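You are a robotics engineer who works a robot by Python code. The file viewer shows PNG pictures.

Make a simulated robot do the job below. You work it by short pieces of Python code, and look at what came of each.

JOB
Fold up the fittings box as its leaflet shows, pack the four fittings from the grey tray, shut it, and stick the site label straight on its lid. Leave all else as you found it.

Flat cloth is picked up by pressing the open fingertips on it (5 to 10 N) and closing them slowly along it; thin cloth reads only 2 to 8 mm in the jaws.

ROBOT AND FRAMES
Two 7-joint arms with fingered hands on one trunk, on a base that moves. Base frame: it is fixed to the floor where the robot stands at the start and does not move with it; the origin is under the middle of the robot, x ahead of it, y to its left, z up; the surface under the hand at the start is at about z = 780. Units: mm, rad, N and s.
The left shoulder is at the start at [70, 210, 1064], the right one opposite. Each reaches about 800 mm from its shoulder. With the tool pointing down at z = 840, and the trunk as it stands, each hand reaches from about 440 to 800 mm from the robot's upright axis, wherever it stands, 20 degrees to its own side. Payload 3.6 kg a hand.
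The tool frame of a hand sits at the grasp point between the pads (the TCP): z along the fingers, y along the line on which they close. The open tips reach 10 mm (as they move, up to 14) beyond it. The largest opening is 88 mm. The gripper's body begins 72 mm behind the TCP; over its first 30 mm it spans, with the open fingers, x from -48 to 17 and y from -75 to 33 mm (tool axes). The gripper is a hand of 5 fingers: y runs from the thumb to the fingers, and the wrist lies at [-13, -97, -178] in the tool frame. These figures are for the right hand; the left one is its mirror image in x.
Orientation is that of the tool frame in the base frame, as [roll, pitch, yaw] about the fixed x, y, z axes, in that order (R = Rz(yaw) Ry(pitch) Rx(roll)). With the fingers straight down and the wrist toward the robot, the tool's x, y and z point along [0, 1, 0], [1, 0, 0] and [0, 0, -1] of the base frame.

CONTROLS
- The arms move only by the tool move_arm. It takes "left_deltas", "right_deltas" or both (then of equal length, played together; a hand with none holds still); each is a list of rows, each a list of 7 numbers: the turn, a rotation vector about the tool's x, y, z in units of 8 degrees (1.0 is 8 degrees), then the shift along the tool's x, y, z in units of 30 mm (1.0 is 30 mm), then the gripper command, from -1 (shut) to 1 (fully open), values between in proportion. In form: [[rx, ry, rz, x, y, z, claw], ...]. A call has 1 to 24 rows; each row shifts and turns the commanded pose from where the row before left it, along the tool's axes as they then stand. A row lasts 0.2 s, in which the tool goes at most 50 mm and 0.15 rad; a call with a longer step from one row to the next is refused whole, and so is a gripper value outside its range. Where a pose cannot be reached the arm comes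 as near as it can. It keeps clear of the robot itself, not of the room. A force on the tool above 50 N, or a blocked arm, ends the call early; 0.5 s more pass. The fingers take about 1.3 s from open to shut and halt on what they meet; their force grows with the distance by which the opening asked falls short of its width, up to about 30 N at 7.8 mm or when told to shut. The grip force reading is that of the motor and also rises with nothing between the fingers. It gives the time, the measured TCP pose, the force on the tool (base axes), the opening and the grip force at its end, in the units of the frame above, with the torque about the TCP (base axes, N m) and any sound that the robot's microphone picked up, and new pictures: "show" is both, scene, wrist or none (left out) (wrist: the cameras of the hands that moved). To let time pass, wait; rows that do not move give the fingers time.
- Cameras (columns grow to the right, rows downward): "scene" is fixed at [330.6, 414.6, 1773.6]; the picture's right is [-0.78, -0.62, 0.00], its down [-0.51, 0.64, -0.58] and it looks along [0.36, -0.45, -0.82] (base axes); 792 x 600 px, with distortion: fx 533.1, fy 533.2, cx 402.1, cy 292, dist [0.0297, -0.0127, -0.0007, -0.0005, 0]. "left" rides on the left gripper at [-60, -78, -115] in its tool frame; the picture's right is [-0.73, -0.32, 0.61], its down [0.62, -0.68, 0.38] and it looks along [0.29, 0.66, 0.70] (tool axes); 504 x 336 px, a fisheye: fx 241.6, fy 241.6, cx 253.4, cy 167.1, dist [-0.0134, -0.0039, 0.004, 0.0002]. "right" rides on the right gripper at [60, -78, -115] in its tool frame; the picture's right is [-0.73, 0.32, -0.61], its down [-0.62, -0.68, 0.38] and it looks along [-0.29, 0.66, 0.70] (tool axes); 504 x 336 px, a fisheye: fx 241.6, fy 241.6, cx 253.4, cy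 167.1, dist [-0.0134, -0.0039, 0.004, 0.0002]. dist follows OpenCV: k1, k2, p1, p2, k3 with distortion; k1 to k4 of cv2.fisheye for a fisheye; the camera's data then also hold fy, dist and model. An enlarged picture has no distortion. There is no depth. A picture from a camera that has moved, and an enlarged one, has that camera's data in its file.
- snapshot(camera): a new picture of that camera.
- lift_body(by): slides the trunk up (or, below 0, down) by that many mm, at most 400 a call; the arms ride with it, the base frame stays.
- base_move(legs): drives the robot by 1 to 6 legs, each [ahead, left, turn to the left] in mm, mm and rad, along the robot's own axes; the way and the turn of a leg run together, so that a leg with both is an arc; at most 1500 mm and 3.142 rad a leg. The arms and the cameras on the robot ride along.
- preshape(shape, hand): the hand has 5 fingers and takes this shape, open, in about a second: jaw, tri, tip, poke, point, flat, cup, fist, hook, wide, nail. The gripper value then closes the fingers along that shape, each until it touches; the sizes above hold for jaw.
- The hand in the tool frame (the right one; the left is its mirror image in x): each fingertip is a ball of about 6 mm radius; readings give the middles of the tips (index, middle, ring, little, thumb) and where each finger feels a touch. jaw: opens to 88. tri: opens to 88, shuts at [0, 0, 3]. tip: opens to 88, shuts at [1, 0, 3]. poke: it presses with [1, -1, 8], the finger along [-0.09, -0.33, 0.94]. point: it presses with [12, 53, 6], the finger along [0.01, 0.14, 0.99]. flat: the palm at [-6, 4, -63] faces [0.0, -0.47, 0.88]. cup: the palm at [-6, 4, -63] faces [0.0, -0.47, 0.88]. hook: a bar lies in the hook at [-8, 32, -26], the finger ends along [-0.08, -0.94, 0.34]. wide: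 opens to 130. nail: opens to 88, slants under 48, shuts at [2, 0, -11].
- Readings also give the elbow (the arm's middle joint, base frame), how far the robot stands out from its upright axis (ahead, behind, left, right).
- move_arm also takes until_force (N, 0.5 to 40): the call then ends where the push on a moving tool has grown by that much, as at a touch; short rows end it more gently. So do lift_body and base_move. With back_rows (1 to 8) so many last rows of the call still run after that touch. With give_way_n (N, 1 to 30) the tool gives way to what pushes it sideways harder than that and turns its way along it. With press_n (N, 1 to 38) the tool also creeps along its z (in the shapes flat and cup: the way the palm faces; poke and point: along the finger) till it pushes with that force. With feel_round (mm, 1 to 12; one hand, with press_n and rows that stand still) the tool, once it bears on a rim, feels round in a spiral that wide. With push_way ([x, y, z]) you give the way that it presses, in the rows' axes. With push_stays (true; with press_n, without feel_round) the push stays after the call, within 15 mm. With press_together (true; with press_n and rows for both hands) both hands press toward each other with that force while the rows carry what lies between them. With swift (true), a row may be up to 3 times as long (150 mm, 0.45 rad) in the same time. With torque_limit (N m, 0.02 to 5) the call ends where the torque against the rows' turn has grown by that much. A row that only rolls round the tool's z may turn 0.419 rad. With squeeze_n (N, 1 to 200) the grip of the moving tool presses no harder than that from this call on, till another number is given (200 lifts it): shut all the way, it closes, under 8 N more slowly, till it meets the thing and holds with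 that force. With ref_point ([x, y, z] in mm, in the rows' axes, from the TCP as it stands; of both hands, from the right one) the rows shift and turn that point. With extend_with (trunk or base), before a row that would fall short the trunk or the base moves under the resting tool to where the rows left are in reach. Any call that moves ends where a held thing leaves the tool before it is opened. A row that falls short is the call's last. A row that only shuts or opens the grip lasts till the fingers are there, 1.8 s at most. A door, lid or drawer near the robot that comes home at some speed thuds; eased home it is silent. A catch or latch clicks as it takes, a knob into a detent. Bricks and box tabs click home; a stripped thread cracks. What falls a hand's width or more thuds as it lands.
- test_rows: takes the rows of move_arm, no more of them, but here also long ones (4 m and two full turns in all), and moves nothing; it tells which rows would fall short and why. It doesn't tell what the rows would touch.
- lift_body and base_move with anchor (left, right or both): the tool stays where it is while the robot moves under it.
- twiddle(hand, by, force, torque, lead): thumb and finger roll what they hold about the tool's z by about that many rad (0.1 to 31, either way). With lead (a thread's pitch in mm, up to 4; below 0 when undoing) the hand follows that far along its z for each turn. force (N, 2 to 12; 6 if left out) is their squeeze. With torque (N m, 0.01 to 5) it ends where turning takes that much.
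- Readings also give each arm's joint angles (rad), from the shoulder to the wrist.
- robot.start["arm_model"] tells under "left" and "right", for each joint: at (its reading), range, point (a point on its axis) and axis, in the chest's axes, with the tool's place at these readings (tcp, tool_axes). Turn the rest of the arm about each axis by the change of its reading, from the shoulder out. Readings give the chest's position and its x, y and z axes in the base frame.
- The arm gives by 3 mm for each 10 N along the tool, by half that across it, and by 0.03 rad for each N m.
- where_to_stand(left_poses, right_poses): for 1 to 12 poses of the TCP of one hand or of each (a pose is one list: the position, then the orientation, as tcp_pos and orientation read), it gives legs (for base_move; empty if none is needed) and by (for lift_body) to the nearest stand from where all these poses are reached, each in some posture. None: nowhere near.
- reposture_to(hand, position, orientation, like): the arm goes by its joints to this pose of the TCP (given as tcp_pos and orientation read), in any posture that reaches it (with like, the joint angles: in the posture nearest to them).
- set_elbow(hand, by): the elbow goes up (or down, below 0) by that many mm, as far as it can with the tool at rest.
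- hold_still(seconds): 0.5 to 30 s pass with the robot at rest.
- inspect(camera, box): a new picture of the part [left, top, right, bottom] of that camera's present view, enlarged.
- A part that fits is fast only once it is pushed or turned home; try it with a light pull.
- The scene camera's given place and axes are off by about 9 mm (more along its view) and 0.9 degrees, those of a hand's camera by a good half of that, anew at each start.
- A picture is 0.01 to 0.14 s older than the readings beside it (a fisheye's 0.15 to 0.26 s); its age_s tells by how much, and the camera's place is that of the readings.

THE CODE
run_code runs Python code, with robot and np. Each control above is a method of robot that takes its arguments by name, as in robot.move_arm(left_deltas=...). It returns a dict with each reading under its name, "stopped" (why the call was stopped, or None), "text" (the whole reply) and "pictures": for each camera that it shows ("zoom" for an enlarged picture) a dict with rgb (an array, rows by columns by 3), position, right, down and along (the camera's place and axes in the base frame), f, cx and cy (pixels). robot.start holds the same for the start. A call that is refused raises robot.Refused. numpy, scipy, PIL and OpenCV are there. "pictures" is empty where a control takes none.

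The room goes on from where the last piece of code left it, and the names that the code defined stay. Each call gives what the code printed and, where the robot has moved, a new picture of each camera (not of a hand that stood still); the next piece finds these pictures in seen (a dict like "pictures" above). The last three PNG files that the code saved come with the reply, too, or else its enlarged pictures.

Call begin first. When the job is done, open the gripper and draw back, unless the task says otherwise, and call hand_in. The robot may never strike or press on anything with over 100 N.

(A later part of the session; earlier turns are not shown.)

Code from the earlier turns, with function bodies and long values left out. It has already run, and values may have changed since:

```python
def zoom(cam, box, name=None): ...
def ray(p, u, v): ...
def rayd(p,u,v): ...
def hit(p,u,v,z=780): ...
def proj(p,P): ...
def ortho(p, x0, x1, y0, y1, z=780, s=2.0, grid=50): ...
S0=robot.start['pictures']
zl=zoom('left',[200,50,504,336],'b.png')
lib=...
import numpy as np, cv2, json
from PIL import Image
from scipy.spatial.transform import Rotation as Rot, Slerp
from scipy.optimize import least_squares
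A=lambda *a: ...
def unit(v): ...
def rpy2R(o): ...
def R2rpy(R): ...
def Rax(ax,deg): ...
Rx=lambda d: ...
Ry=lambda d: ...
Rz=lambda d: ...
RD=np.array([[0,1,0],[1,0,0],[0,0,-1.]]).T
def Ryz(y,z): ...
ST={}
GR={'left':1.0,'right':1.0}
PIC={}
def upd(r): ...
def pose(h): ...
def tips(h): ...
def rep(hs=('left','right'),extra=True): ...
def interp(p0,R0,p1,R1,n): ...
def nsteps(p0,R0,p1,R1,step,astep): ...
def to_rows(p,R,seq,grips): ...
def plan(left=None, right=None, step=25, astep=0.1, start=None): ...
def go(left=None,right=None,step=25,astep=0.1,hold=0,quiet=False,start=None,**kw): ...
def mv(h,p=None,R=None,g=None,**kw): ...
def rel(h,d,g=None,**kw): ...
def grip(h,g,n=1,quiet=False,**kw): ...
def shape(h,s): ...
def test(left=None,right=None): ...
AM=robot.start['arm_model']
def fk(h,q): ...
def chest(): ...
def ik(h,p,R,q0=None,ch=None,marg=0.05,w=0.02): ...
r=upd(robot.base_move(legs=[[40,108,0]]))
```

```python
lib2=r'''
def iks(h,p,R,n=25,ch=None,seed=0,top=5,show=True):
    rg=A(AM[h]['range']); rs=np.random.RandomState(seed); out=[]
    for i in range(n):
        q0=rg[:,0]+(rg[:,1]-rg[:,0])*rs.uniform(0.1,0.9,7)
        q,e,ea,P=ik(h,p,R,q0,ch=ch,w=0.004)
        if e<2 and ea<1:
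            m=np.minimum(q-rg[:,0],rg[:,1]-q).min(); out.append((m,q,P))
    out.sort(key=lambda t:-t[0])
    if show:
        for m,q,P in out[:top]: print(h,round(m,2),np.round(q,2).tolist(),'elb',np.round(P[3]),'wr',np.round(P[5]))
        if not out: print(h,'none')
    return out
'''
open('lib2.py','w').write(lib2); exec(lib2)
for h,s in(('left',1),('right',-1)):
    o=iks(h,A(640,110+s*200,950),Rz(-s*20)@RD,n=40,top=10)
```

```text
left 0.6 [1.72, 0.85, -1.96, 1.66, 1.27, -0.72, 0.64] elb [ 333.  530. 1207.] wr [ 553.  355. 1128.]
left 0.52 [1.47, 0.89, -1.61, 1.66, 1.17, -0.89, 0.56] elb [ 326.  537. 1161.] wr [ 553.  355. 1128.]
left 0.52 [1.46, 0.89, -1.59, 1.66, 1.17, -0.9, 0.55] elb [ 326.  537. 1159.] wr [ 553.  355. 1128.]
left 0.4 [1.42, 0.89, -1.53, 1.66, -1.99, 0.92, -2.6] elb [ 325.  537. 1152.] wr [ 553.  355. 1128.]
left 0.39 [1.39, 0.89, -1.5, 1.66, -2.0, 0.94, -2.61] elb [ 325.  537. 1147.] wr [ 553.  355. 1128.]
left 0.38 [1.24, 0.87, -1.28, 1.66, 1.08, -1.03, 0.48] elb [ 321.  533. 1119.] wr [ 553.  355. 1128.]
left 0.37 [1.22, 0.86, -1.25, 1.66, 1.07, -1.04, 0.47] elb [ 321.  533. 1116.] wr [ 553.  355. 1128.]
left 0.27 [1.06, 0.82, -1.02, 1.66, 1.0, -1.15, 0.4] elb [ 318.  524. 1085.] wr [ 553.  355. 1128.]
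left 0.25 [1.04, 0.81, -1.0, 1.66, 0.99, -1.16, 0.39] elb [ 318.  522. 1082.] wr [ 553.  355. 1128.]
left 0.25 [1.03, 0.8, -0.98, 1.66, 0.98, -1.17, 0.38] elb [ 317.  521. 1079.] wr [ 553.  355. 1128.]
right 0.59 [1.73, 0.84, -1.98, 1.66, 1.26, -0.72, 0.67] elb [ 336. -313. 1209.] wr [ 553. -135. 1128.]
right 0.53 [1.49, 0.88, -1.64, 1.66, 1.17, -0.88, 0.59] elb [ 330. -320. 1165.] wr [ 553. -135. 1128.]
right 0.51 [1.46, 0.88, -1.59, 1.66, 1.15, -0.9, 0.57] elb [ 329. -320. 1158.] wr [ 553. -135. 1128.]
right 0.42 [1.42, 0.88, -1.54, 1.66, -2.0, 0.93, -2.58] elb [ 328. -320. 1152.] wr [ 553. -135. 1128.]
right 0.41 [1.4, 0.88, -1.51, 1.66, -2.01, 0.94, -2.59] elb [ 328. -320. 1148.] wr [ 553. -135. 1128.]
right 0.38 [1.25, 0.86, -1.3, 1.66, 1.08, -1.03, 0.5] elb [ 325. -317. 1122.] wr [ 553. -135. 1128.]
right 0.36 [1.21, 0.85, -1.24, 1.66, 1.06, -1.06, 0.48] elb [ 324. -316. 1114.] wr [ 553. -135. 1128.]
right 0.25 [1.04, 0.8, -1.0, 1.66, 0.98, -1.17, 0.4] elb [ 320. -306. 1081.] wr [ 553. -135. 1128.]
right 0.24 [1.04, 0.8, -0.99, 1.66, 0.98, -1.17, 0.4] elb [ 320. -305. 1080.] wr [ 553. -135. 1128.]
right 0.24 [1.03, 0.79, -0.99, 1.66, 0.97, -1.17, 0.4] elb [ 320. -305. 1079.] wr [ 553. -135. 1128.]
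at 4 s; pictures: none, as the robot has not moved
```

```python
QN=[1.6,0.87,-1.8,1.66,1.2,-0.8,0.6]
def repo(h,p,R,like=None):
    q,e,ea,P=ik(h,p,R,like if like is not None else QN)
    print('ik',np.round(q,2).tolist(),round(e,1),round(ea,1))
    r=upd(robot.reposture_to(hand=h,position=[float(x) for x in p],orientation=[float(x) for x in R2rpy(R)],like=[float(x) for x in q]))
    rep(h); print(ST[h+'_joint angles']); return r
repo('right',A(620,-130,1120),Rz(10)@RD)
mv('left',A(620,350,1120),Rz(-10)@RD); print(ST['left_joint angles'])
```

```text
ik [1.91, 0.96, -1.67, 1.72, 1.42, -1.19, 0.64] 0.0 0.0
R p[620.4, -129.5, 1120.4] o[-3.141, 0.001, 1.746] F[-0.7, 0.4, -0.2] w87.8 gf0.1
[1.852, 0.97, -1.585, 1.733, 1.389, -1.227, 0.639]
L p[620.6, 353.0, 1118.0] o[-3.141, -0.006, 1.402] F[-0.2, 0.3, -0.5] w87.7 gf0.0
  > left joints allow a turn about the tool's z of: [1.222, -1.396]
[2.065, 0.963, -1.878, 1.73, 1.485, -1.094, 0.641]
at 11 s; pictures: scene, right, left
```

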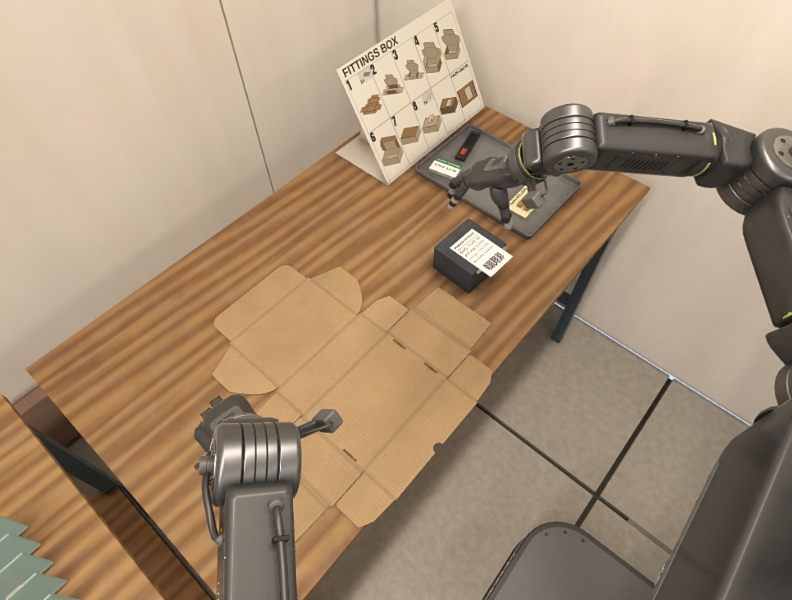

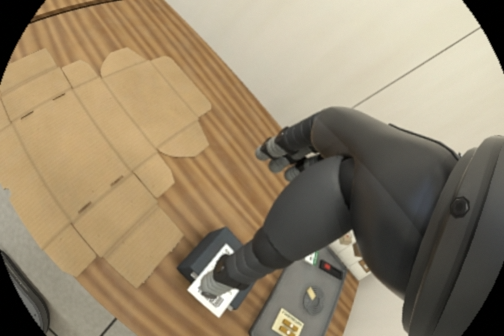

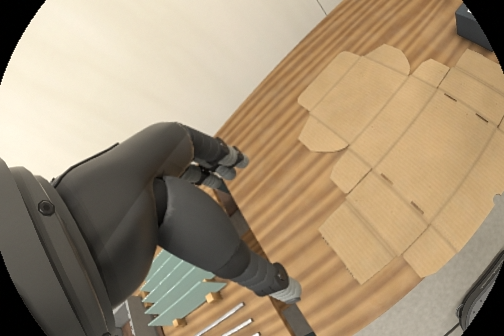

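```python
lib3=r'''
def snap(cam):
    r=robot.snapshot(camera=cam); PIC[cam]=r['pictures'][cam]; return PIC[cam]
def zoomat(cam,P,half=40,name=None,pic=None):
    p=pic or snap(cam); u,v=proj(p,P)[0]; H,W=p['rgb'].shape[:2]
    hw=half*(W/H if cam=='scene' else 1)
    u=np.clip(u,hw,W-hw); v=np.clip(v,half,H-half)
    return zoom(cam,[u-hw,v-half,u+hw,v+half],name)
def save(im,name): Image.fromarray(im).save(name)
def tile(ims,name,cols=None):
    cols=cols or len(ims); h=max(i.shape[0] for i in ims); w=max(i.shape[1] for i in ims); rows=(len(ims)+cols-1)//cols
    o=np.zeros((h*rows,w*cols,3),np.uint8)
    for k,i in enumerate(ims): o[(k//cols)*h:(k//cols)*h+i.shape[0],(k%cols)*w:(k%cols)*w+i.shape[1]]=i
    save(o,name)
'''
open('lib3.py','w').write(lib3); exec(lib3)
np.set_printoptions(precision=3)
ims=[]
for cam,P,h in(('left',[650,230,782],40),('left',[650,330,782],70),('right',[650,-10,782],40),('right',[880,-10,782],70)):
    z=zoomat(cam,P,h); print({k:(v if k!='rgb' else v.shape) for k,v in z.items()}); ims.append(z['rgb'])
print(PIC['left']['along'],PIC['right']['along'])
tile(ims,'a.png',2)
```

```text
{'position': array([ 532. ,  306.4, 1233.1]), 'right': array([-0.441, -0.658, -0.611]), 'down': array([-0.565,  0.732, -0.38 ]), 'along': array([ 0.697,  0.177, -0.695]), 'f': 900.6, 'cx': -437.6, 'cy': 118.0, 'age_s': 0.241, 'rgb': (504, 504, 3)}
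{'position': array([ 532. ,  306.4, 1233.1]), 'right': array([-0.441, -0.658, -0.611]), 'down': array([-0.565,  0.732, -0.38 ]), 'along': array([ 0.697,  0.177, -0.695]), 'f': 528.6, 'cx': -94.4, 'cy': 34.0, 'age_s': 0.241, 'rgb': (504, 504, 3)}
{'position': array([ 531.9,  -82.7, 1235.2]), 'right': array([ 0.445, -0.659,  0.606]), 'down': array([-0.564, -0.732, -0.383]), 'along': array([ 0.696, -0.171, -0.697]), 'f': 911.3, 'cx': 933.6, 'cy': 104.7, 'age_s': 0.189, 'rgb': (504, 504, 3)}
{'position': array([ 531.9,  -82.7, 1235.2]), 'right': array([ 0.445, -0.659,  0.606]), 'down': array([-0.564, -0.732, -0.383]), 'along': array([ 0.696, -0.171, -0.697]), 'f': 703.3, 'cx': 508.1, 'cy': 372.6, 'age_s': 0.189, 'rgb': (504, 504, 3)}
[ 0.697  0.177 -0.695] [ 0.696 -0.171 -0.697]
at 11 s; pictures: a.png
```

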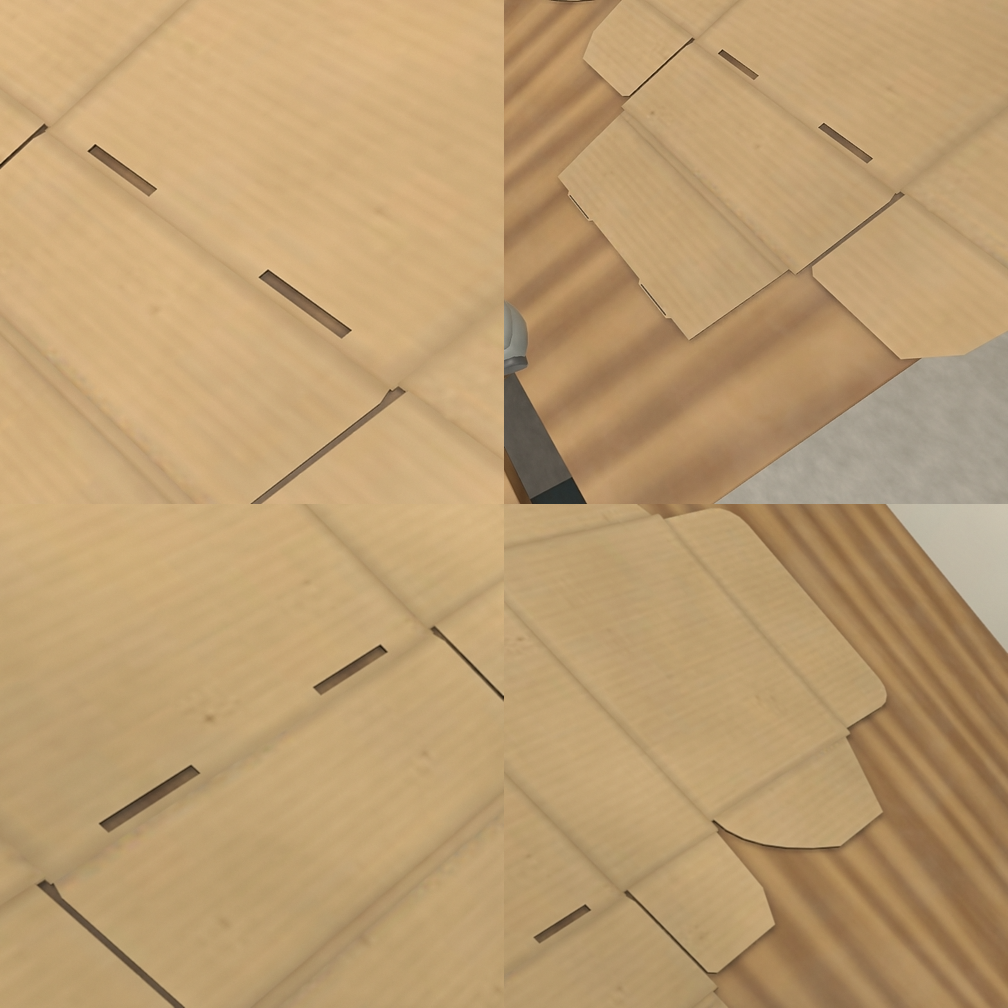

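```python
import time,pickle
FE=A([(697,231,782),(612,233,782),(691,-6,782),(606,-3,782),(736,233,782),(573,240,782),(728,-10,782),(566,-5,782),(815,224,782),(809,-5,782),(495,118,782)])
VIEWS=[]
def collect(cam):
    p=snap(cam); uv=proj(p,FE); H,W=p['rgb'].shape[:2]; zs={}
    for i,(u,v) in enumerate(uv):
        if 15<u<W-15 and 15<v<H-15:
            try: zs[i]=zoomat(cam,FE[i],38 if cam!='scene' else 45,pic=p)
            except Exception as e: print(e)
    VIEWS.append(dict(cam=cam,zs=zs,pose=pose(cam) if cam!='scene' else None,raw=p)); return len(zs)
t0=time.time()
print(collect('scene'),collect('left'),collect('right'),time.time()-t0)
for (x,y,z,yaw,pit) in [(620,200,960,0,0),(560,150,950,-25,15),(700,230,1000,35,0),(580,230,980,10,-25)]:
    go(left=(A(x,110+y,z),Rz(-yaw)@Ry(pit)@RD),right=(A(x,110-y,z),Rz(yaw)@Ry(pit)@RD),step=40,astep=0.14)
    print(collect('left'),collect('right'),time.time()-t0)
```

```text
11 9 9 21.422033548355103
L p[617.4, 306.5, 961.7] o[3.141, 0.009, 1.566] F[0.4, 0.1, 0.9] w87.7 gf0.1
R p[618.9, -89.6, 960.8] o[3.141, -0.002, 1.574] F[0.8, -0.7, 0.3] w87.8 gf0.0
  > left joints allow a turn about the tool's z of: [1.92, -1.571]
  > right joints allow a turn about the tool's z of: [1.571, -1.92]
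8 8 35.68196225166321
L p[561.1, 260.7, 948.1] o[-2.886, 0.0, 2.006] F[0.7, -0.5, 0.5] w87.7 gf0.0
R p[561.5, -40.4, 948.7] o[-2.881, 0.003, 1.135] F[-0.3, 0.0, -0.1] w87.8 gf0.1
  > left joints allow a turn about the tool's z of: [2.269, -1.047]
  > right joints allow a turn about the tool's z of: [1.047, -2.269]
8 8 50.75372123718262
L p[700.1, 338.7, 999.8] o[-3.14, 0.002, 0.96] F[0.1, 0.2, -0.1] w87.7 gf0.0
R p[699.3, -122.7, 1001.1] o[-3.14, -0.005, 2.174] F[-0.3, -0.7, 0.8] w87.8 gf0.1
  > left joints allow a turn about the tool's z of: [0.698, -1.92]
  > right joints allow a turn about the tool's z of: [1.92, -0.698]
10 10 66.62111210823059
L p[579.6, 340.4, 980.7] o[2.711, 0.004, 1.4] F[-0.5, 0.4, 0.2] w87.7 gf0.0
R p[581.0, -121.2, 978.5] o[2.708, 0.003, 1.751] F[0.0, 0.0, -0.7] w87.8 gf0.0
  > left joints allow a turn about the tool's z of: [0.524, -0.698]
  > right joints allow a turn about the tool's z of: [0.698, -0.524]
8 8 82.23778176307678
at 18 s; pictures: scene, right, left, 134_zoom.png, 135_zoom.png, 136_zoom.png
```

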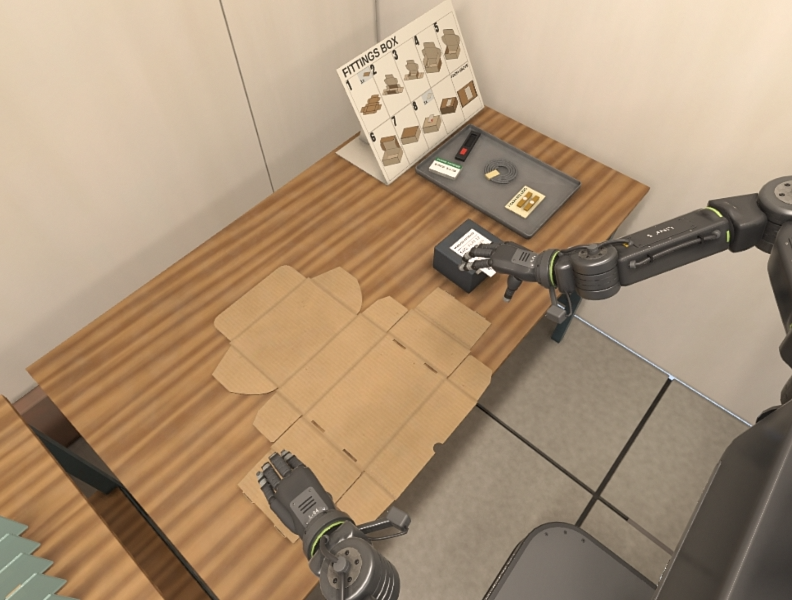

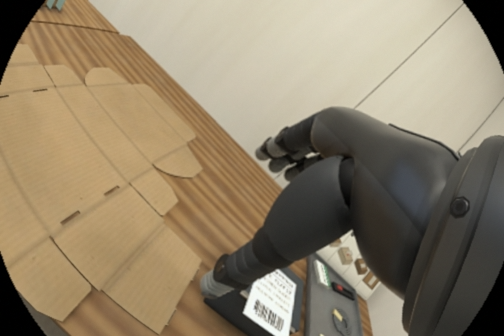

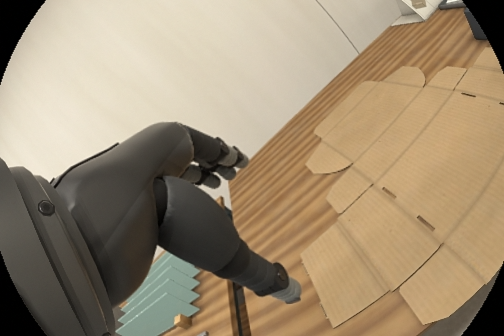

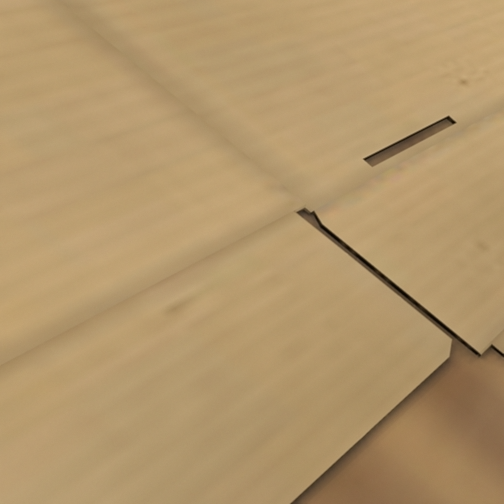

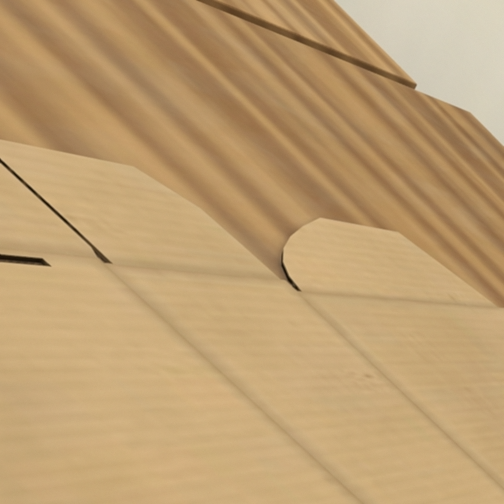

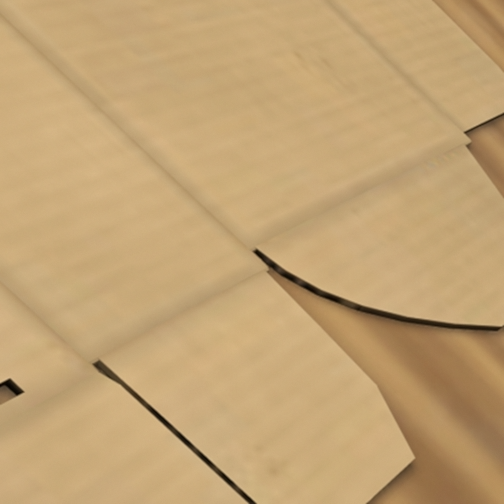

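```python
def patch(p,c,half,s=4):
    return ortho(p,c[0]-half,c[0]+half,c[1]-half,c[1]+half,z=c[2],s=s,grid=0)
def gray(im):
    g=cv2.cvtColor(im,cv2.COLOR_RGB2GRAY).astype(np.float32); return cv2.GaussianBlur(g,(0,0),2.0)
REF={}
refv={0:3,1:3,4:3,5:3,8:7,2:4,3:4,6:4,7:4,9:8,10:0}
for i in range(len(FE)):
    v=VIEWS[refv[i]]; REF[i]=patch(v['zs'][i],FE[i],24 if i<4 else 16)
OBS=[];ims=[]
for k,v in enumerate(VIEWS):
    row=[]
    for i in range(len(FE)):
        if i in v['zs']:
            half=24 if i<4 else 16; big=patch(v['zs'][i],FE[i],half+24)
            m=cv2.matchTemplate(gray(big),gray(REF[i]),cv2.TM_CCOEFF_NORMED); _,sc,_,(c,r)=cv2.minMaxLoc(m)
            P=FE[i]+A(24-r/4,24-c/4,0)
            OBS.append((k,i,P,sc)); im=cv2.resize(patch(v['zs'][i],P,24),(96,96),interpolation=cv2.INTER_AREA); cv2.putText(im,'%.2f'%sc,(2,12),0,0.4,(0,0,255),1); cv2.drawMarker(im,(48,48),(255,0,0),cv2.MARKER_CROSS,6,1)
        else: im=np.zeros((96,96,3),np.uint8)
        ims.append(im)
tile(ims,'a.png',len(FE))
```

```text
at 18 s; pictures: a.png
```

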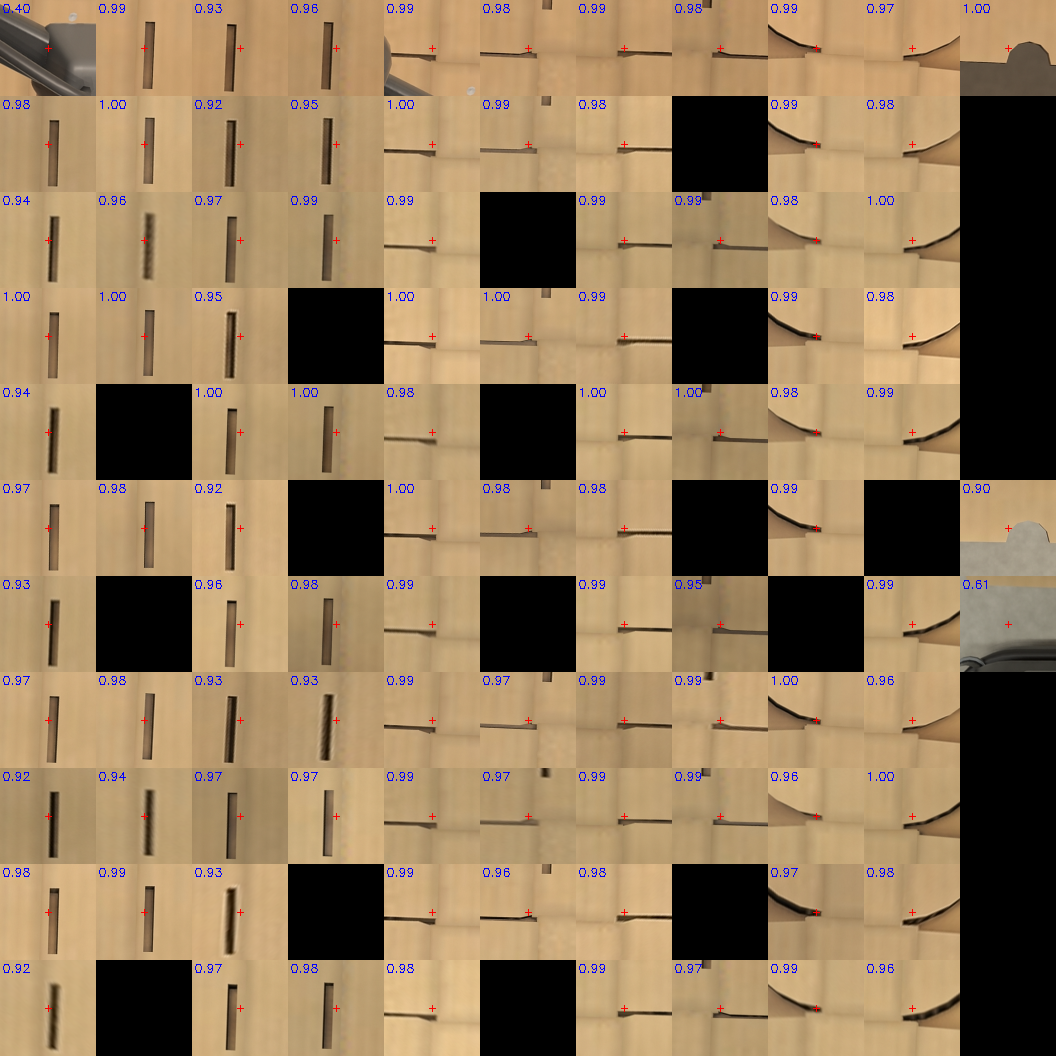

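```python
def camR(p): return np.stack([p['right'],p['down'],p['along']],1)
obs=[]
for k,i,P,sc in OBS:
    if sc<0.88: continue
    p=VIEWS[k]['zs'][i]; Rc=camR(p); d=np.linalg.solve(Rc,P-p['position']); obs.append((k,i,unit(d),p['position'],Rc))
CI={'scene':0,'left':1,'right':2}
nV=len(VIEWS)
def res(x,show=False):
    cam=x[:18].reshape(3,6); pts=x[18:18+3*len(FE)].reshape(-1,3); vw=x[18+3*len(FE):].reshape(nV,6); out=[]
    for k,i,d,o,Rc in obs:
        c=cam[CI[VIEWS[k]['cam']]]+vw[k]
        o2=o+Rc@c[:3]; d2=Rc@Rot.from_rotvec(c[3:]/1000).apply(d)
        w=pts[i]-o2; out.append((w-d2*(w@d2))/0.5)
    out=np.array(out)
    if show: return out*0.5
    pr=np.r_[cam[0,:3]/7,cam[0,3:]/12,cam[1:,:3].ravel()/3.5,cam[1:,3:].ravel()/6,(vw[:,:3]/0.6).ravel(),(vw[:,3:]/2.5).ravel(),vw[0]*10,(pts[:4,2]-pts[:4,2].mean())/0.2,(pts[4:8,2]-pts[:4,2].mean())/0.7]
    return np.r_[out.ravel(),pr]
s=least_squares(res,np.r_[np.zeros(18),FE.ravel(),np.zeros(6*nV)],loss='soft_l1')
np.set_printoptions(precision=1)
CAL=s.x[:18].reshape(3,6); PTS=s.x[18:18+3*len(FE)].reshape(-1,3)
print(CAL); print(PTS); print(s.x[18+3*len(FE):].reshape(nV,6)); print(np.sqrt((res(s.x,True)**2).sum(1).mean()))
cov=np.linalg.inv(s.jac.T@s.jac); print(np.sqrt(np.diag(cov))[:24])
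```

```text
[[ -2.1   2.3  12.8  -5.2 -10.3  -5.7]
 [ -4.   -4.9  -0.4  -0.5   0.5   6.9]
 [  4.1   0.6   0.7   3.3   2.8   2.5]]
[[700.8 232.3 786.6]
 [615.8 234.7 786.5]
 [693.5  -8.6 786.6]
 [608.8  -5.6 786.6]
 [740.3 234.  786.2]
 [576.9 241.8 786. ]
 [730.8 -12.3 786.2]
 [568.9  -7.6 786.2]
 [814.4 224.4 786.2]
 [811.5  -8.3 786.2]
 [501.  128.7 785.2]]
[[ -0.    0.    0.   -0.   -0.   -0. ]
 [ -0.    0.1   0.1  -0.2  -0.7   1.3]
 [  0.2   0.2  -0.   -0.2   1.4  -0.7]
 [ -0.7   0.2  -0.1   0.2  -1.3   0.3]
 [  0.1  -0.2  -0.4   3.   -1.2   0.6]
 [  0.   -0.2   0.1   9.5   0.2   4.8]
 [ -0.3  -0.1   0.2   0.8  -0.1  -1.3]
 [  1.1  -0.3   0.1 -11.    3.1 -13.7]
 [  0.    0.1  -0.1  -5.   -0.9   4.2]
 [ -0.1   0.2  -0.2  -0.1  -0.2  -0.5]
 [  0.    0.    0.4   0.2   1.4  -0.5]]
0.182954669074939
[5.  4.7 4.3 4.3 4.5 3.9 1.7 1.4 1.6 3.4 2.9 3.2 1.7 1.3 1.6 3.7 3.  3.  1.2 1.2 1.4 1.2 1.2 1.4]
at 18 s; pictures: none, as the robot has not moved
```

```python
def still(t=0.6): return upd(robot.hold_still(seconds=t))
VIEWS=VIEWS[:1]
t0=time.time()
for (x,y,z,yaw,pit) in [(580,230,980,10,-25),(700,230,1000,35,0),(560,150,950,-25,15),(620,200,900,0,0),(640,130,1050,-10,15)]:
    go(left=(A(x,110+y,z),Rz(-yaw)@Ry(pit)@RD),right=(A(x,110-y,z),Rz(yaw)@Ry(pit)@RD),step=40,astep=0.14,quiet=True)
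    rep(extra=False); still(1.0); rep(extra=False)
    print(collect('left'),collect('right'),time.time()-t0)
def match():
    global obs
    obs=[]
    for k,v in enumerate(VIEWS):
        for i in v['zs']:
            half=24 if i<4 else 16; big=patch(v['zs'][i],FE[i],half+24)
            m=cv2.matchTemplate(gray(big),gray(REF[i]),cv2.TM_CCOEFF_NORMED); _,sc,_,(c,r)=cv2.minMaxLoc(m)
            P=FE[i]+A(24-r/4,24-c/4,0)
            if sc<0.88: continue
            p=v['zs'][i]; Rc=camR(p); obs.append((k,i,unit(np.linalg.solve(Rc,P-p['position'])),p['position'],Rc))
match(); nV=len(VIEWS)
s=least_squares(res,np.r_[np.zeros(18),FE.ravel(),np.zeros(6*nV)],loss='soft_l1')
CAL=s.x[:18].reshape(3,6); PTS=s.x[18:18+3*len(FE)].reshape(-1,3)
print(CAL); print(PTS); print(s.x[18+3*len(FE):].reshape(nV,6)); print(np.sqrt((res(s.x,True)**2).sum(1).mean()))
save(np.zeros((8,8,3),np.uint8),'a.png')
```

```text
L p[580.0, 341.2, 980.1] o[2.705, -0.003, 1.388] F[-0.4, -0.5, 0.0] w87.7 gf0.1
R p[580.1, -118.8, 980.6] o[2.701, -0.002, 1.741] F[-0.3, 0.6, 0.8] w87.8 gf0.1
L p[580.7, 341.3, 980.7] o[2.705, -0.005, 1.388] F[0.4, 0.8, 0.2] w87.7 gf0.0
R p[580.3, -119.0, 980.5] o[2.701, -0.002, 1.741] F[0.4, 0.2, 0.7] w87.8 gf0.1
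8 8 11.84683084487915
L p[699.0, 338.8, 999.4] o[3.141, 0.001, 0.964] F[-0.6, -0.1, 0.4] w87.7 gf0.1
R p[699.1, -119.9, 1000.7] o[-3.141, 0.001, 2.181] F[-0.2, -0.7, 0.1] w87.8 gf0.0
L p[698.7, 338.8, 999.6] o[3.141, 0.001, 0.964] F[0.2, 0.3, -0.7] w87.7 gf0.1
R p[699.0, -119.9, 1000.8] o[-3.141, 0.001, 2.181] F[-1.3, 0.5, -0.5] w87.8 gf0.1
10 10 30.894180297851562
L p[561.4, 261.0, 949.4] o[-2.881, 0.0, 2.005] F[0.6, -0.3, -0.7] w87.7 gf0.0
R p[559.0, -38.7, 948.1] o[-2.883, -0.002, 1.14] F[-1.4, 0.7, -1.6] w87.8 gf0.1
L p[561.2, 261.2, 949.7] o[-2.881, 0.0, 2.005] F[0.7, -0.2, 0.1] w87.7 gf0.0
R p[559.0, -38.5, 948.0] o[-2.883, 0.0, 1.14] F[0.4, 0.2, -0.1] w87.8 gf0.0
8 8 45.50628638267517
L p[621.3, 310.5, 900.8] o[-3.14, -0.003, 1.575] F[-0.6, -0.6, 0.1] w87.7 gf0.0
R p[621.0, -91.9, 901.3] o[-3.139, -0.004, 1.566] F[-0.3, -0.7, 0.2] w87.8 gf0.0
L p[621.2, 310.3, 900.7] o[-3.14, -0.003, 1.573] F[0.3, -0.1, 0.3] w87.7 gf0.0
R p[621.0, -91.9, 901.3] o[-3.139, -0.004, 1.566] F[-0.5, -0.4, -0.3] w87.8 gf0.1
7 7 56.69826555252075
L p[640.2, 240.2, 1051.5] o[-2.877, 0.004, 1.746] F[0.1, 0.7, -0.8] w87.7 gf0.1
R p[636.0, -18.4, 1051.3] o[-2.883, -0.001, 1.401] F[-0.1, 0.8, -0.1] w87.8 gf0.1
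L p[640.2, 240.2, 1051.2] o[-2.879, 0.004, 1.744] F[-0.3, 0.2, 0.2] w87.7 gf0.0
R p[636.1, -18.5, 1051.0] o[-2.883, -0.001, 1.401] F[0.2, -0.4, -0.1] w87.8 gf0.1
11 11 72.67403531074524
[[-1.5  4.3 12.9 -5.1 -8.9 -8.6]
 [-0.5 -1.9 -1.  -0.5 -0.2  5.6]
 [ 3.9  4.3  1.8  4.9  0.3  0.9]]
[[698.2 231.5 782.6]
 [613.1 233.7 782.6]
 [691.6 -10.3 782.6]
 [606.7  -7.4 782.6]
 [737.9 233.2 782.2]
 [574.1 240.7 782.3]
 [729.  -13.9 782.2]
 [566.8  -9.5 782.3]
 [812.4 223.8 782. ]
 [809.9  -9.7 782.1]
 [498.4 127.8 782.7]]
[[-0.   0.   0.  -0.  -0.  -0. ]
 [-0.2  0.  -0.1  0.4 -0.4 -0.4]
 [ 0.1 -0.4  0.2  1.6  0.8 -0. ]
 [ 0.2  0.3 -0.3 -1.7  1.9  1.4]
 [-0.   0.5 -0.2 -1.6 -0.6 -0.9]
 [-0.5 -0.  -0.1  0.9 -0.7 -0.4]
 [-0.   0.   0.1 -0.2 -0.1 -0.1]
 [ 0.4 -0.3  0.2  0.   0.3  0.1]
 [ 0.1  0.1 -0.2 -0.1 -0.2  0.9]
 [ 0.  -0.1  0.3  0.  -0.8  0.2]
 [-0.1 -0.1  0.2  1.   0.1  0.3]]
0.173604313049259
at 32 s; pictures: scene, right, left, a.png
```

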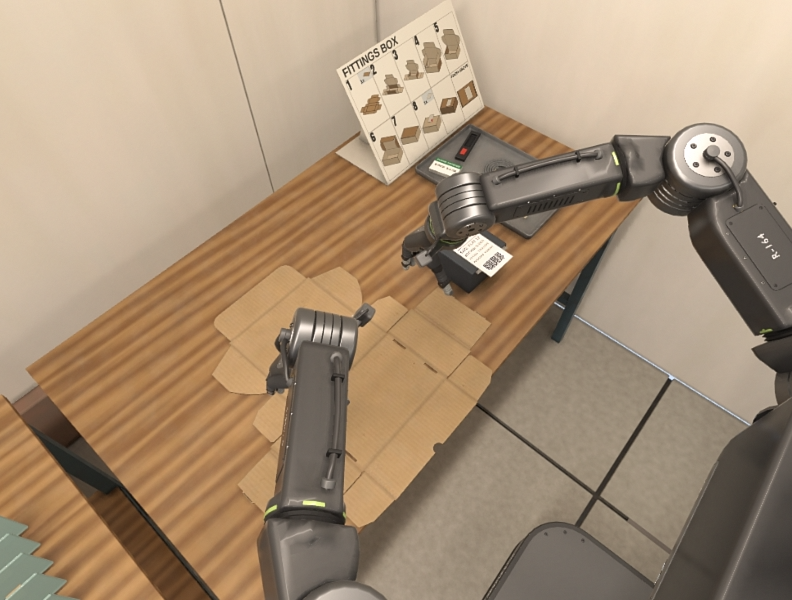

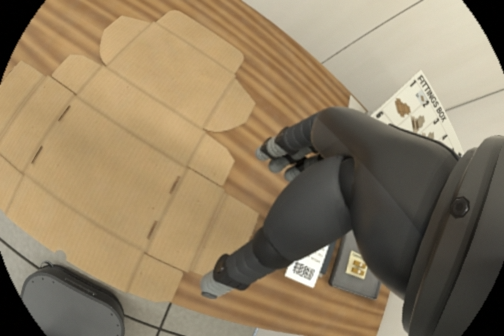

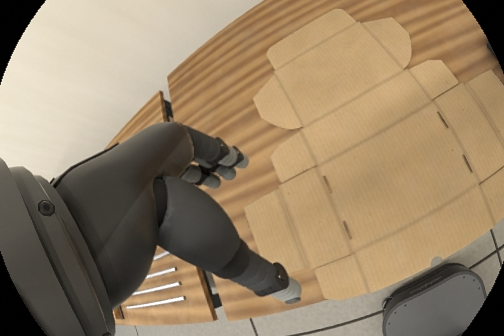

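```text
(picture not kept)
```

```python
lib4=r'''
def fixp(p,cam):
    if p.get('fixed'): return p
    p=dict(p); c=CAL[CI[cam]]; Rc=camR(p); U,_,Vt=np.linalg.svd(Rc); Rc=U@Vt
    p['position']=A(p['position'])+Rc@c[:3]; R2=Rc@Rot.from_rotvec(c[3:]/1000).as_matrix()
    p['right'],p['down'],p['along']=R2.T; p['fixed']=True; p['cam']=cam; return p
def snap(cam):
    r=robot.snapshot(camera=cam); PIC[cam]=fixp(r['pictures'][cam],cam); return PIC[cam]
def zoom(cam, box, name=None):
    r=robot.inspect(camera=cam, box=[float(b) for b in box]); z=fixp(r['pictures']['zoom'],cam)
    if name: save(z['rgb'],name)
    return z
def tri(*obs):
    M=np.zeros((3,3)); b=np.zeros(3); L=[]
    for p,u,v in obs:
        d=rayd(p,u,v); Q=np.eye(3)-np.outer(d,d); M+=Q; b+=Q@p['position']; L.append((Q,p['position']))
    X=np.linalg.solve(M,b); return X,max(np.linalg.norm(Q@(X-o)) for Q,o in L)
def mosaic(cam,x0,x1,y0,y1,z=782.5,s=2.0,cell=130,grid=50):
    p=snap(cam); out=ortho(p,x0,x1,y0,y1,z,s,0); H,W=p['rgb'].shape[:2]
    for xa in np.arange(x1,x0,-cell):
        for ya in np.arange(y1,y0,-cell):
            xb=max(x0,xa-cell); yb=max(y0,ya-cell)
            uv=proj(p,[(xa,ya,z),(xa,yb,z),(xb,ya,z),(xb,yb,z)]); lo=uv.min(0)-6; hi=uv.max(0)+6
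            if lo[0]<0 or lo[1]<0 or hi[0]>W or hi[1]>H: continue
            zz=zoom(cam,[*lo,*hi]); im=ortho(zz,xb,xa,yb,ya,z,s,0)
            r=int(round((x1-xa)*s)); c=int(round((y1-ya)*s)); sub=out[r:r+im.shape[0],c:c+im.shape[1]]; im=im[:sub.shape[0],:sub.shape[1]]
            m=im.sum(2)>0; sub[:im.shape[0],:im.shape[1]][m]=im[m]
    return gridon(out,x0,x1,y0,y1,s,grid) if grid else out
def gridon(im,x0,x1,y0,y1,s,grid):
    im=np.ascontiguousarray(im)
    for x in range(int(np.ceil(x0/grid)*grid),int(x1)+1,grid):
        r=int((x1-x)*s); cv2.putText(im,str(x),(2,r+4),0,0.4,(0,0,255),1)
        for y in range(int(np.ceil(y0/grid)*grid),int(y1)+1,grid):
            cv2.drawMarker(im,(int((y1-y)*s),r),(0,0,255),cv2.MARKER_CROSS,5,1)
    for y in range(int(np.ceil(y0/grid)*grid),int(y1)+1,grid):
        cv2.putText(im,str(y),(int((y1-y)*s)-12,12),0,0.4,(0,0,255),1)
    return im
'''
open('lib4.py','w').write(lib4); exec(lib4)
np.save('cal.npy',CAL)
mL=mosaic('left',470,1070,-210,430,grid=0); mR=mosaic('right',470,1070,-210,430,grid=0)
save(gridon(mL.copy(),470,1070,-210,430,2,50),'a.png'); save(gridon(mR.copy(),470,1070,-210,430,2,50),'b.png')
```

```text
at 32 s; pictures: a.png, b.png
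```

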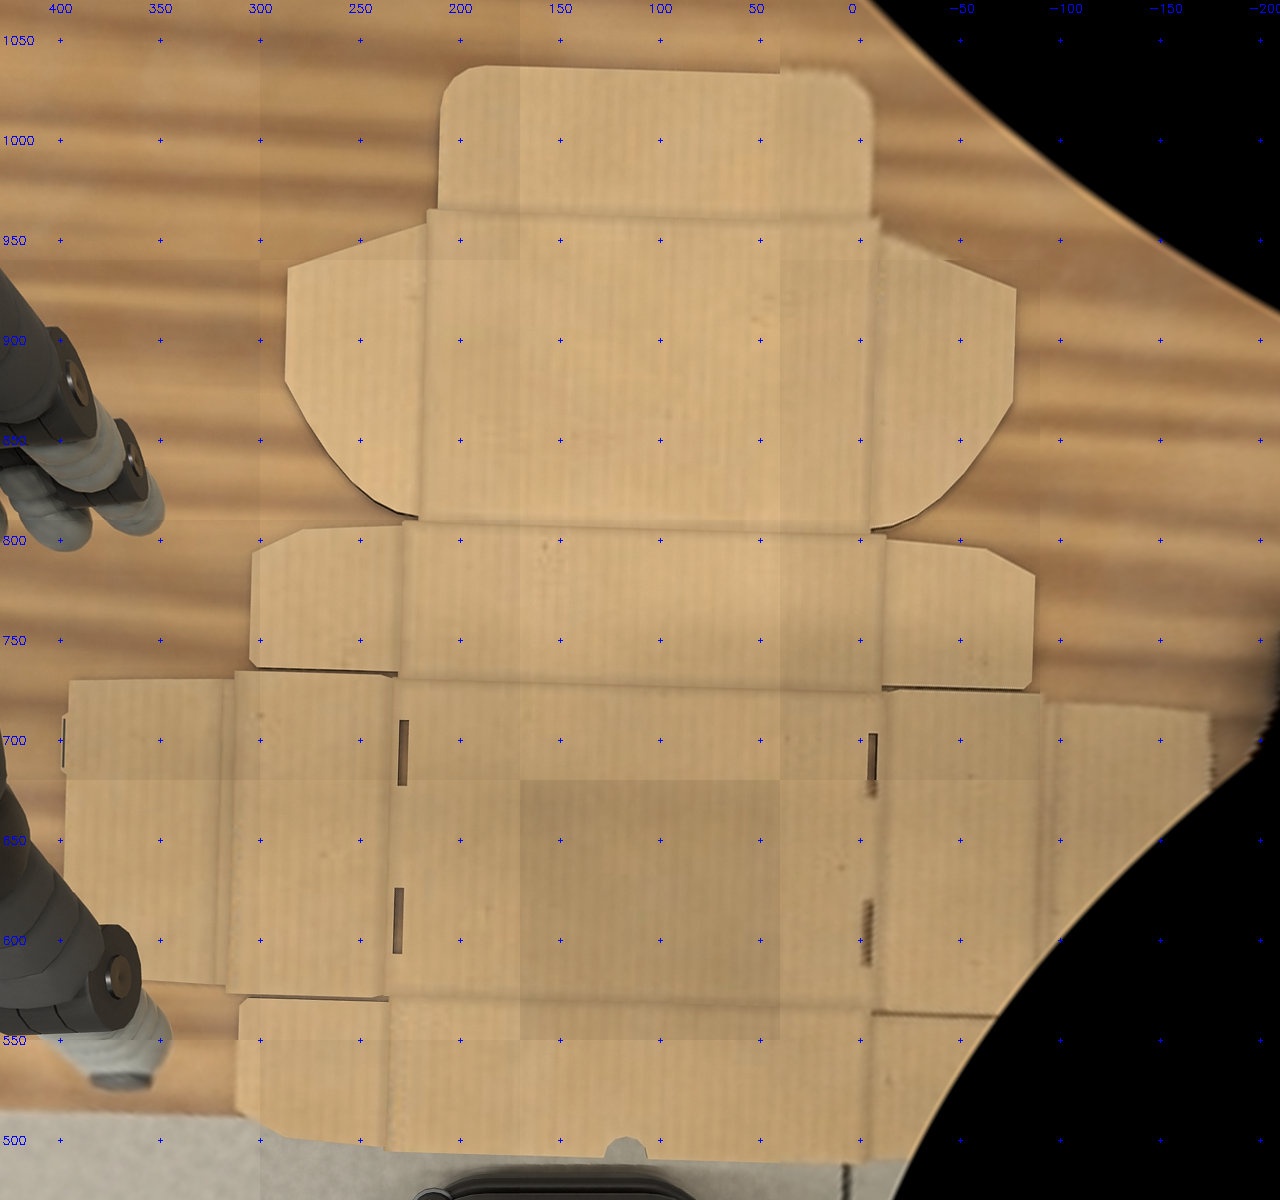

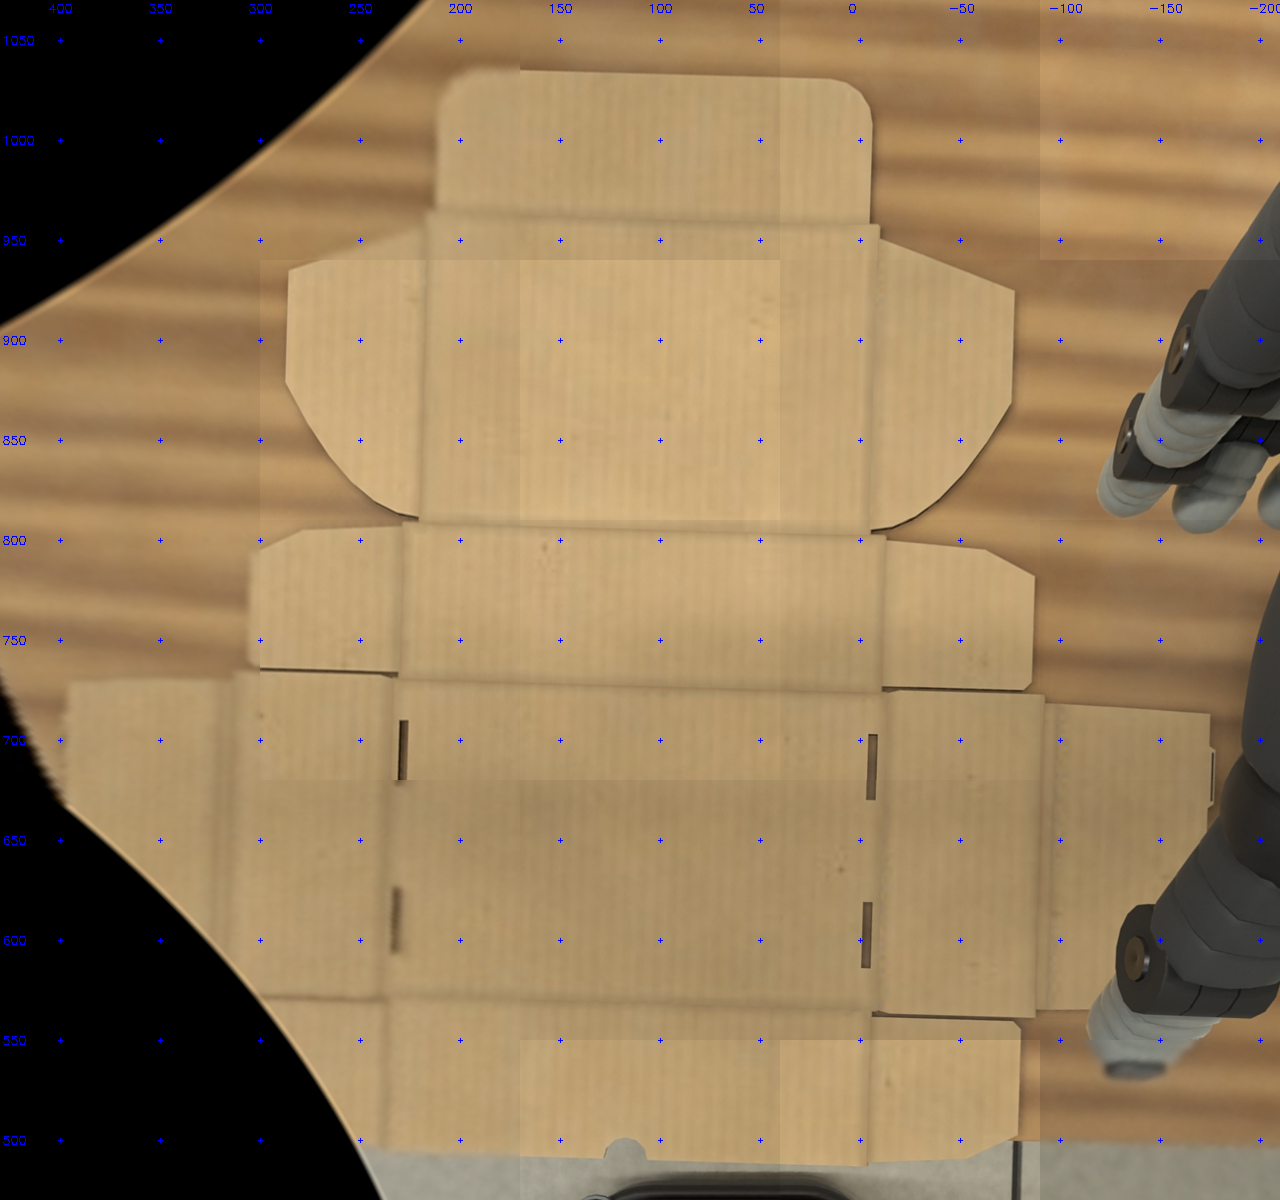

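```python
lib5=r'''
def planeview(p,O,U,V,u0,u1,v0,v1,s=3.0,grid=20):
    # picture right = U, picture up = V
    H=int((v1-v0)*s); W=int((u1-u0)*s)
    vs=v1-(np.arange(H)+0.5)/s; us=u0+(np.arange(W)+0.5)/s
    VV,UU=np.meshgrid(vs,us,indexing='ij')
    P=A(O)+UU.reshape(-1,1)*A(U)+VV.reshape(-1,1)*A(V)
    uv=proj(p,P).astype(np.float32)
    im=cv2.remap(np.ascontiguousarray(p['rgb']),uv[:,0].reshape(H,W),uv[:,1].reshape(H,W),cv2.INTER_CUBIC)
    if grid:
        for v in range(int(np.ceil(v0/grid)*grid),int(v1)+1,grid):
            r=int((v1-v)*s); cv2.putText(im,str(v),(2,r+4),0,0.35,(0,0,255),1)
            for u in range(int(np.ceil(u0/grid)*grid),int(u1)+1,grid): cv2.drawMarker(im,(int((u-u0)*s),r),(0,0,255),cv2.MARKER_CROSS,4,1)
        for u in range(int(np.ceil(u0/grid)*grid),int(u1)+1,grid): cv2.putText(im,str(u),(int((u-u0)*s)-10,10),0,0.35,(0,0,255),1)
    return im
def still(t=0.6): return upd(robot.hold_still(seconds=t))
'''
open('lib5.py','w').write(lib5); exec(lib5)
mv('left',A(560,480,1050),RD,step=40,quiet=True)
P=A(700,-60,1150); x=unit(A(330.6,414.6,1773.6)-P); a=unit(np.cross(x,[0,0,-1])); a=a if a[0]>0 else -a; b=np.cross(a,x)
Rs=Ryz(0.48*a+0.88*b,0.88*a-0.48*b); print(Rs[:,0],x)
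print(test(right=(P,Rs)))
print(ik('right',P,Rs)[:3])
```

```text
[-0.4  0.5  0.7] [-0.4  0.5  0.7]
every row is in reach
right fingertips at the last pose, as now bent (base frame): [[739.0, -67.0, 1181.0], [746.0, -75.0, 1172.0], [751.0, -85.0, 1163.0], [747.0, -104.0, 1157.0], [665.0, -51.0, 1118.0]]
(array([ 1.7,  1. , -1.9,  1.7,  1.9,  0.3,  0.5]), np.float64(0.049713910578544775), np.float64(0.03356924070640952))
at 35 s; pictures: scene, left
```

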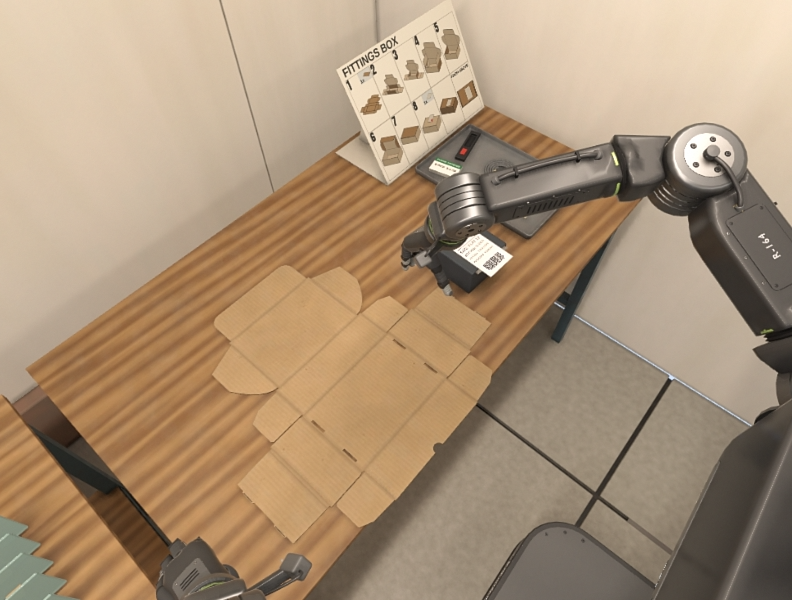

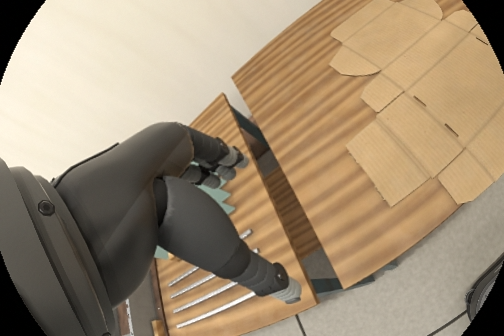

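```python
mv('right',P,Rs,step=40,astep=0.14)
HS={}
def side(tag):
    still(0.6); p,R=pose('right'); z=zoomat('scene',p-R[:,2]*60-R[:,1]*10,85)
    im=planeview(z,p,R[:,1],-R[:,2],-120,120,-30,190,s=2.4,grid=20)
    for t in ST['right_fingertips']: cv2.circle(im,(int((t[1]+120)*2.4),int((190+t[2])*2.4)),3,(255,0,0),1)
    cv2.putText(im,tag,(400,40),0,0.7,(255,0,0),2); HS[tag]=(im,ST['right_fingertips']); print(tag,ST['right_fingertips'],ST['right_grip_width']); return im
ims=[]
for s_,g in(('jaw',1),('jaw',-1),('poke',1),('point',1),('flat',1),('nail',1),('nail',0),('nail',-0.6),('nail',-1),('hook',1),('wide',1),('tip',-1)):
    if ST['right_shape']!=s_: shape('right',s_)
    if g!=GR['right']: grip('right',g,quiet=True)
    ims.append(side(f'{s_} {g}'))
tile(ims[:6],'a.png',3); tile(ims[6:],'b.png',3)
```

```text
R p[703.4, -60.8, 1149.6] o[2.081, -0.805, 2.224] F[0.6, 0.4, -0.7] w87.8 gf0.1
  > right joints allow a turn about the tool's z of: [2.618, -1.571]
jaw 1 [[4.7, 48.6, 2.0], [-8.8, 50.7, 3.5], [-23.1, 49.6, -0.1], [-35.9, 47.8, -15.8], [0.6, -50.7, 1.2]] 87.8
jaw -1 [[5.9, -2.3, 1.8], [-9.7, 1.8, 1.4], [-23.4, 3.1, 0.0], [-35.1, 32.6, -9.9], [-1.9, 2.3, -1.7]] 0.0
poke 1 [[2.3, 0.9, 2.9], [-7.5, -2.9, -38.3], [-20.9, -5.4, -46.1], [-30.8, -8.0, -51.8], [5.7, -1.3, -34.2]] 0.0
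point 1 [[11.2, 51.8, 0.4], [-8.2, -5.5, -48.5], [-20.3, -8.0, -53.5], [-31.1, -7.7, -56.3], [15.4, 25.9, -21.5]] 80.8
flat 1 [[11.0, 80.9, -20.0], [-8.9, 89.0, -16.3], [-26.7, 81.9, -19.6], [-46.4, 63.5, -29.5], [34.4, 47.5, -39.1]] 0.0
nail 1 [[0.2, 50.5, 1.9], [-6.4, -2.4, -38.9], [-20.5, -5.4, -46.3], [-31.1, -7.6, -51.2], [0.6, -50.3, 1.1]] 87.7
nail 0 [[0.7, 28.3, -10.9], [-8.7, -3.4, -39.9], [-21.0, -6.0, -46.0], [-30.4, -6.2, -51.4], [0.8, -29.3, -11.0]] 44.1
nail -0.6 [[2.2, 13.6, -10.5], [-6.7, -2.6, -40.4], [-21.3, -5.9, -46.2], [-29.7, -7.5, -52.4], [2.0, -14.7, -11.0]] 17.5
nail -1 [[4.0, 2.0, -11.3], [-5.9, -3.3, -47.0], [-21.1, -5.9, -52.2], [-30.3, -5.6, -56.9], [1.9, -5.2, -12.1]] 0.0
hook 1 [[7.2, 27.8, -14.3], [-9.0, 30.9, -8.2], [-23.4, 26.2, -12.7], [-38.1, 17.8, -25.9], [40.7, 41.0, -36.0]] 39.9
wide 1 [[5.9, 71.5, -12.3], [-8.9, 71.2, -11.0], [-22.9, 70.8, -14.8], [-38.0, 66.1, -32.6], [-0.5, -71.5, -12.1]] 130.0
tip -1 [[3.7, -7.3, -1.1], [-6.8, -3.5, -42.7], [-21.7, -5.6, -48.9], [-31.7, -6.3, -54.3], [-6.1, 3.7, 0.1]] 0.0
at 68 s; pictures: scene, right, a.png, b.png
```

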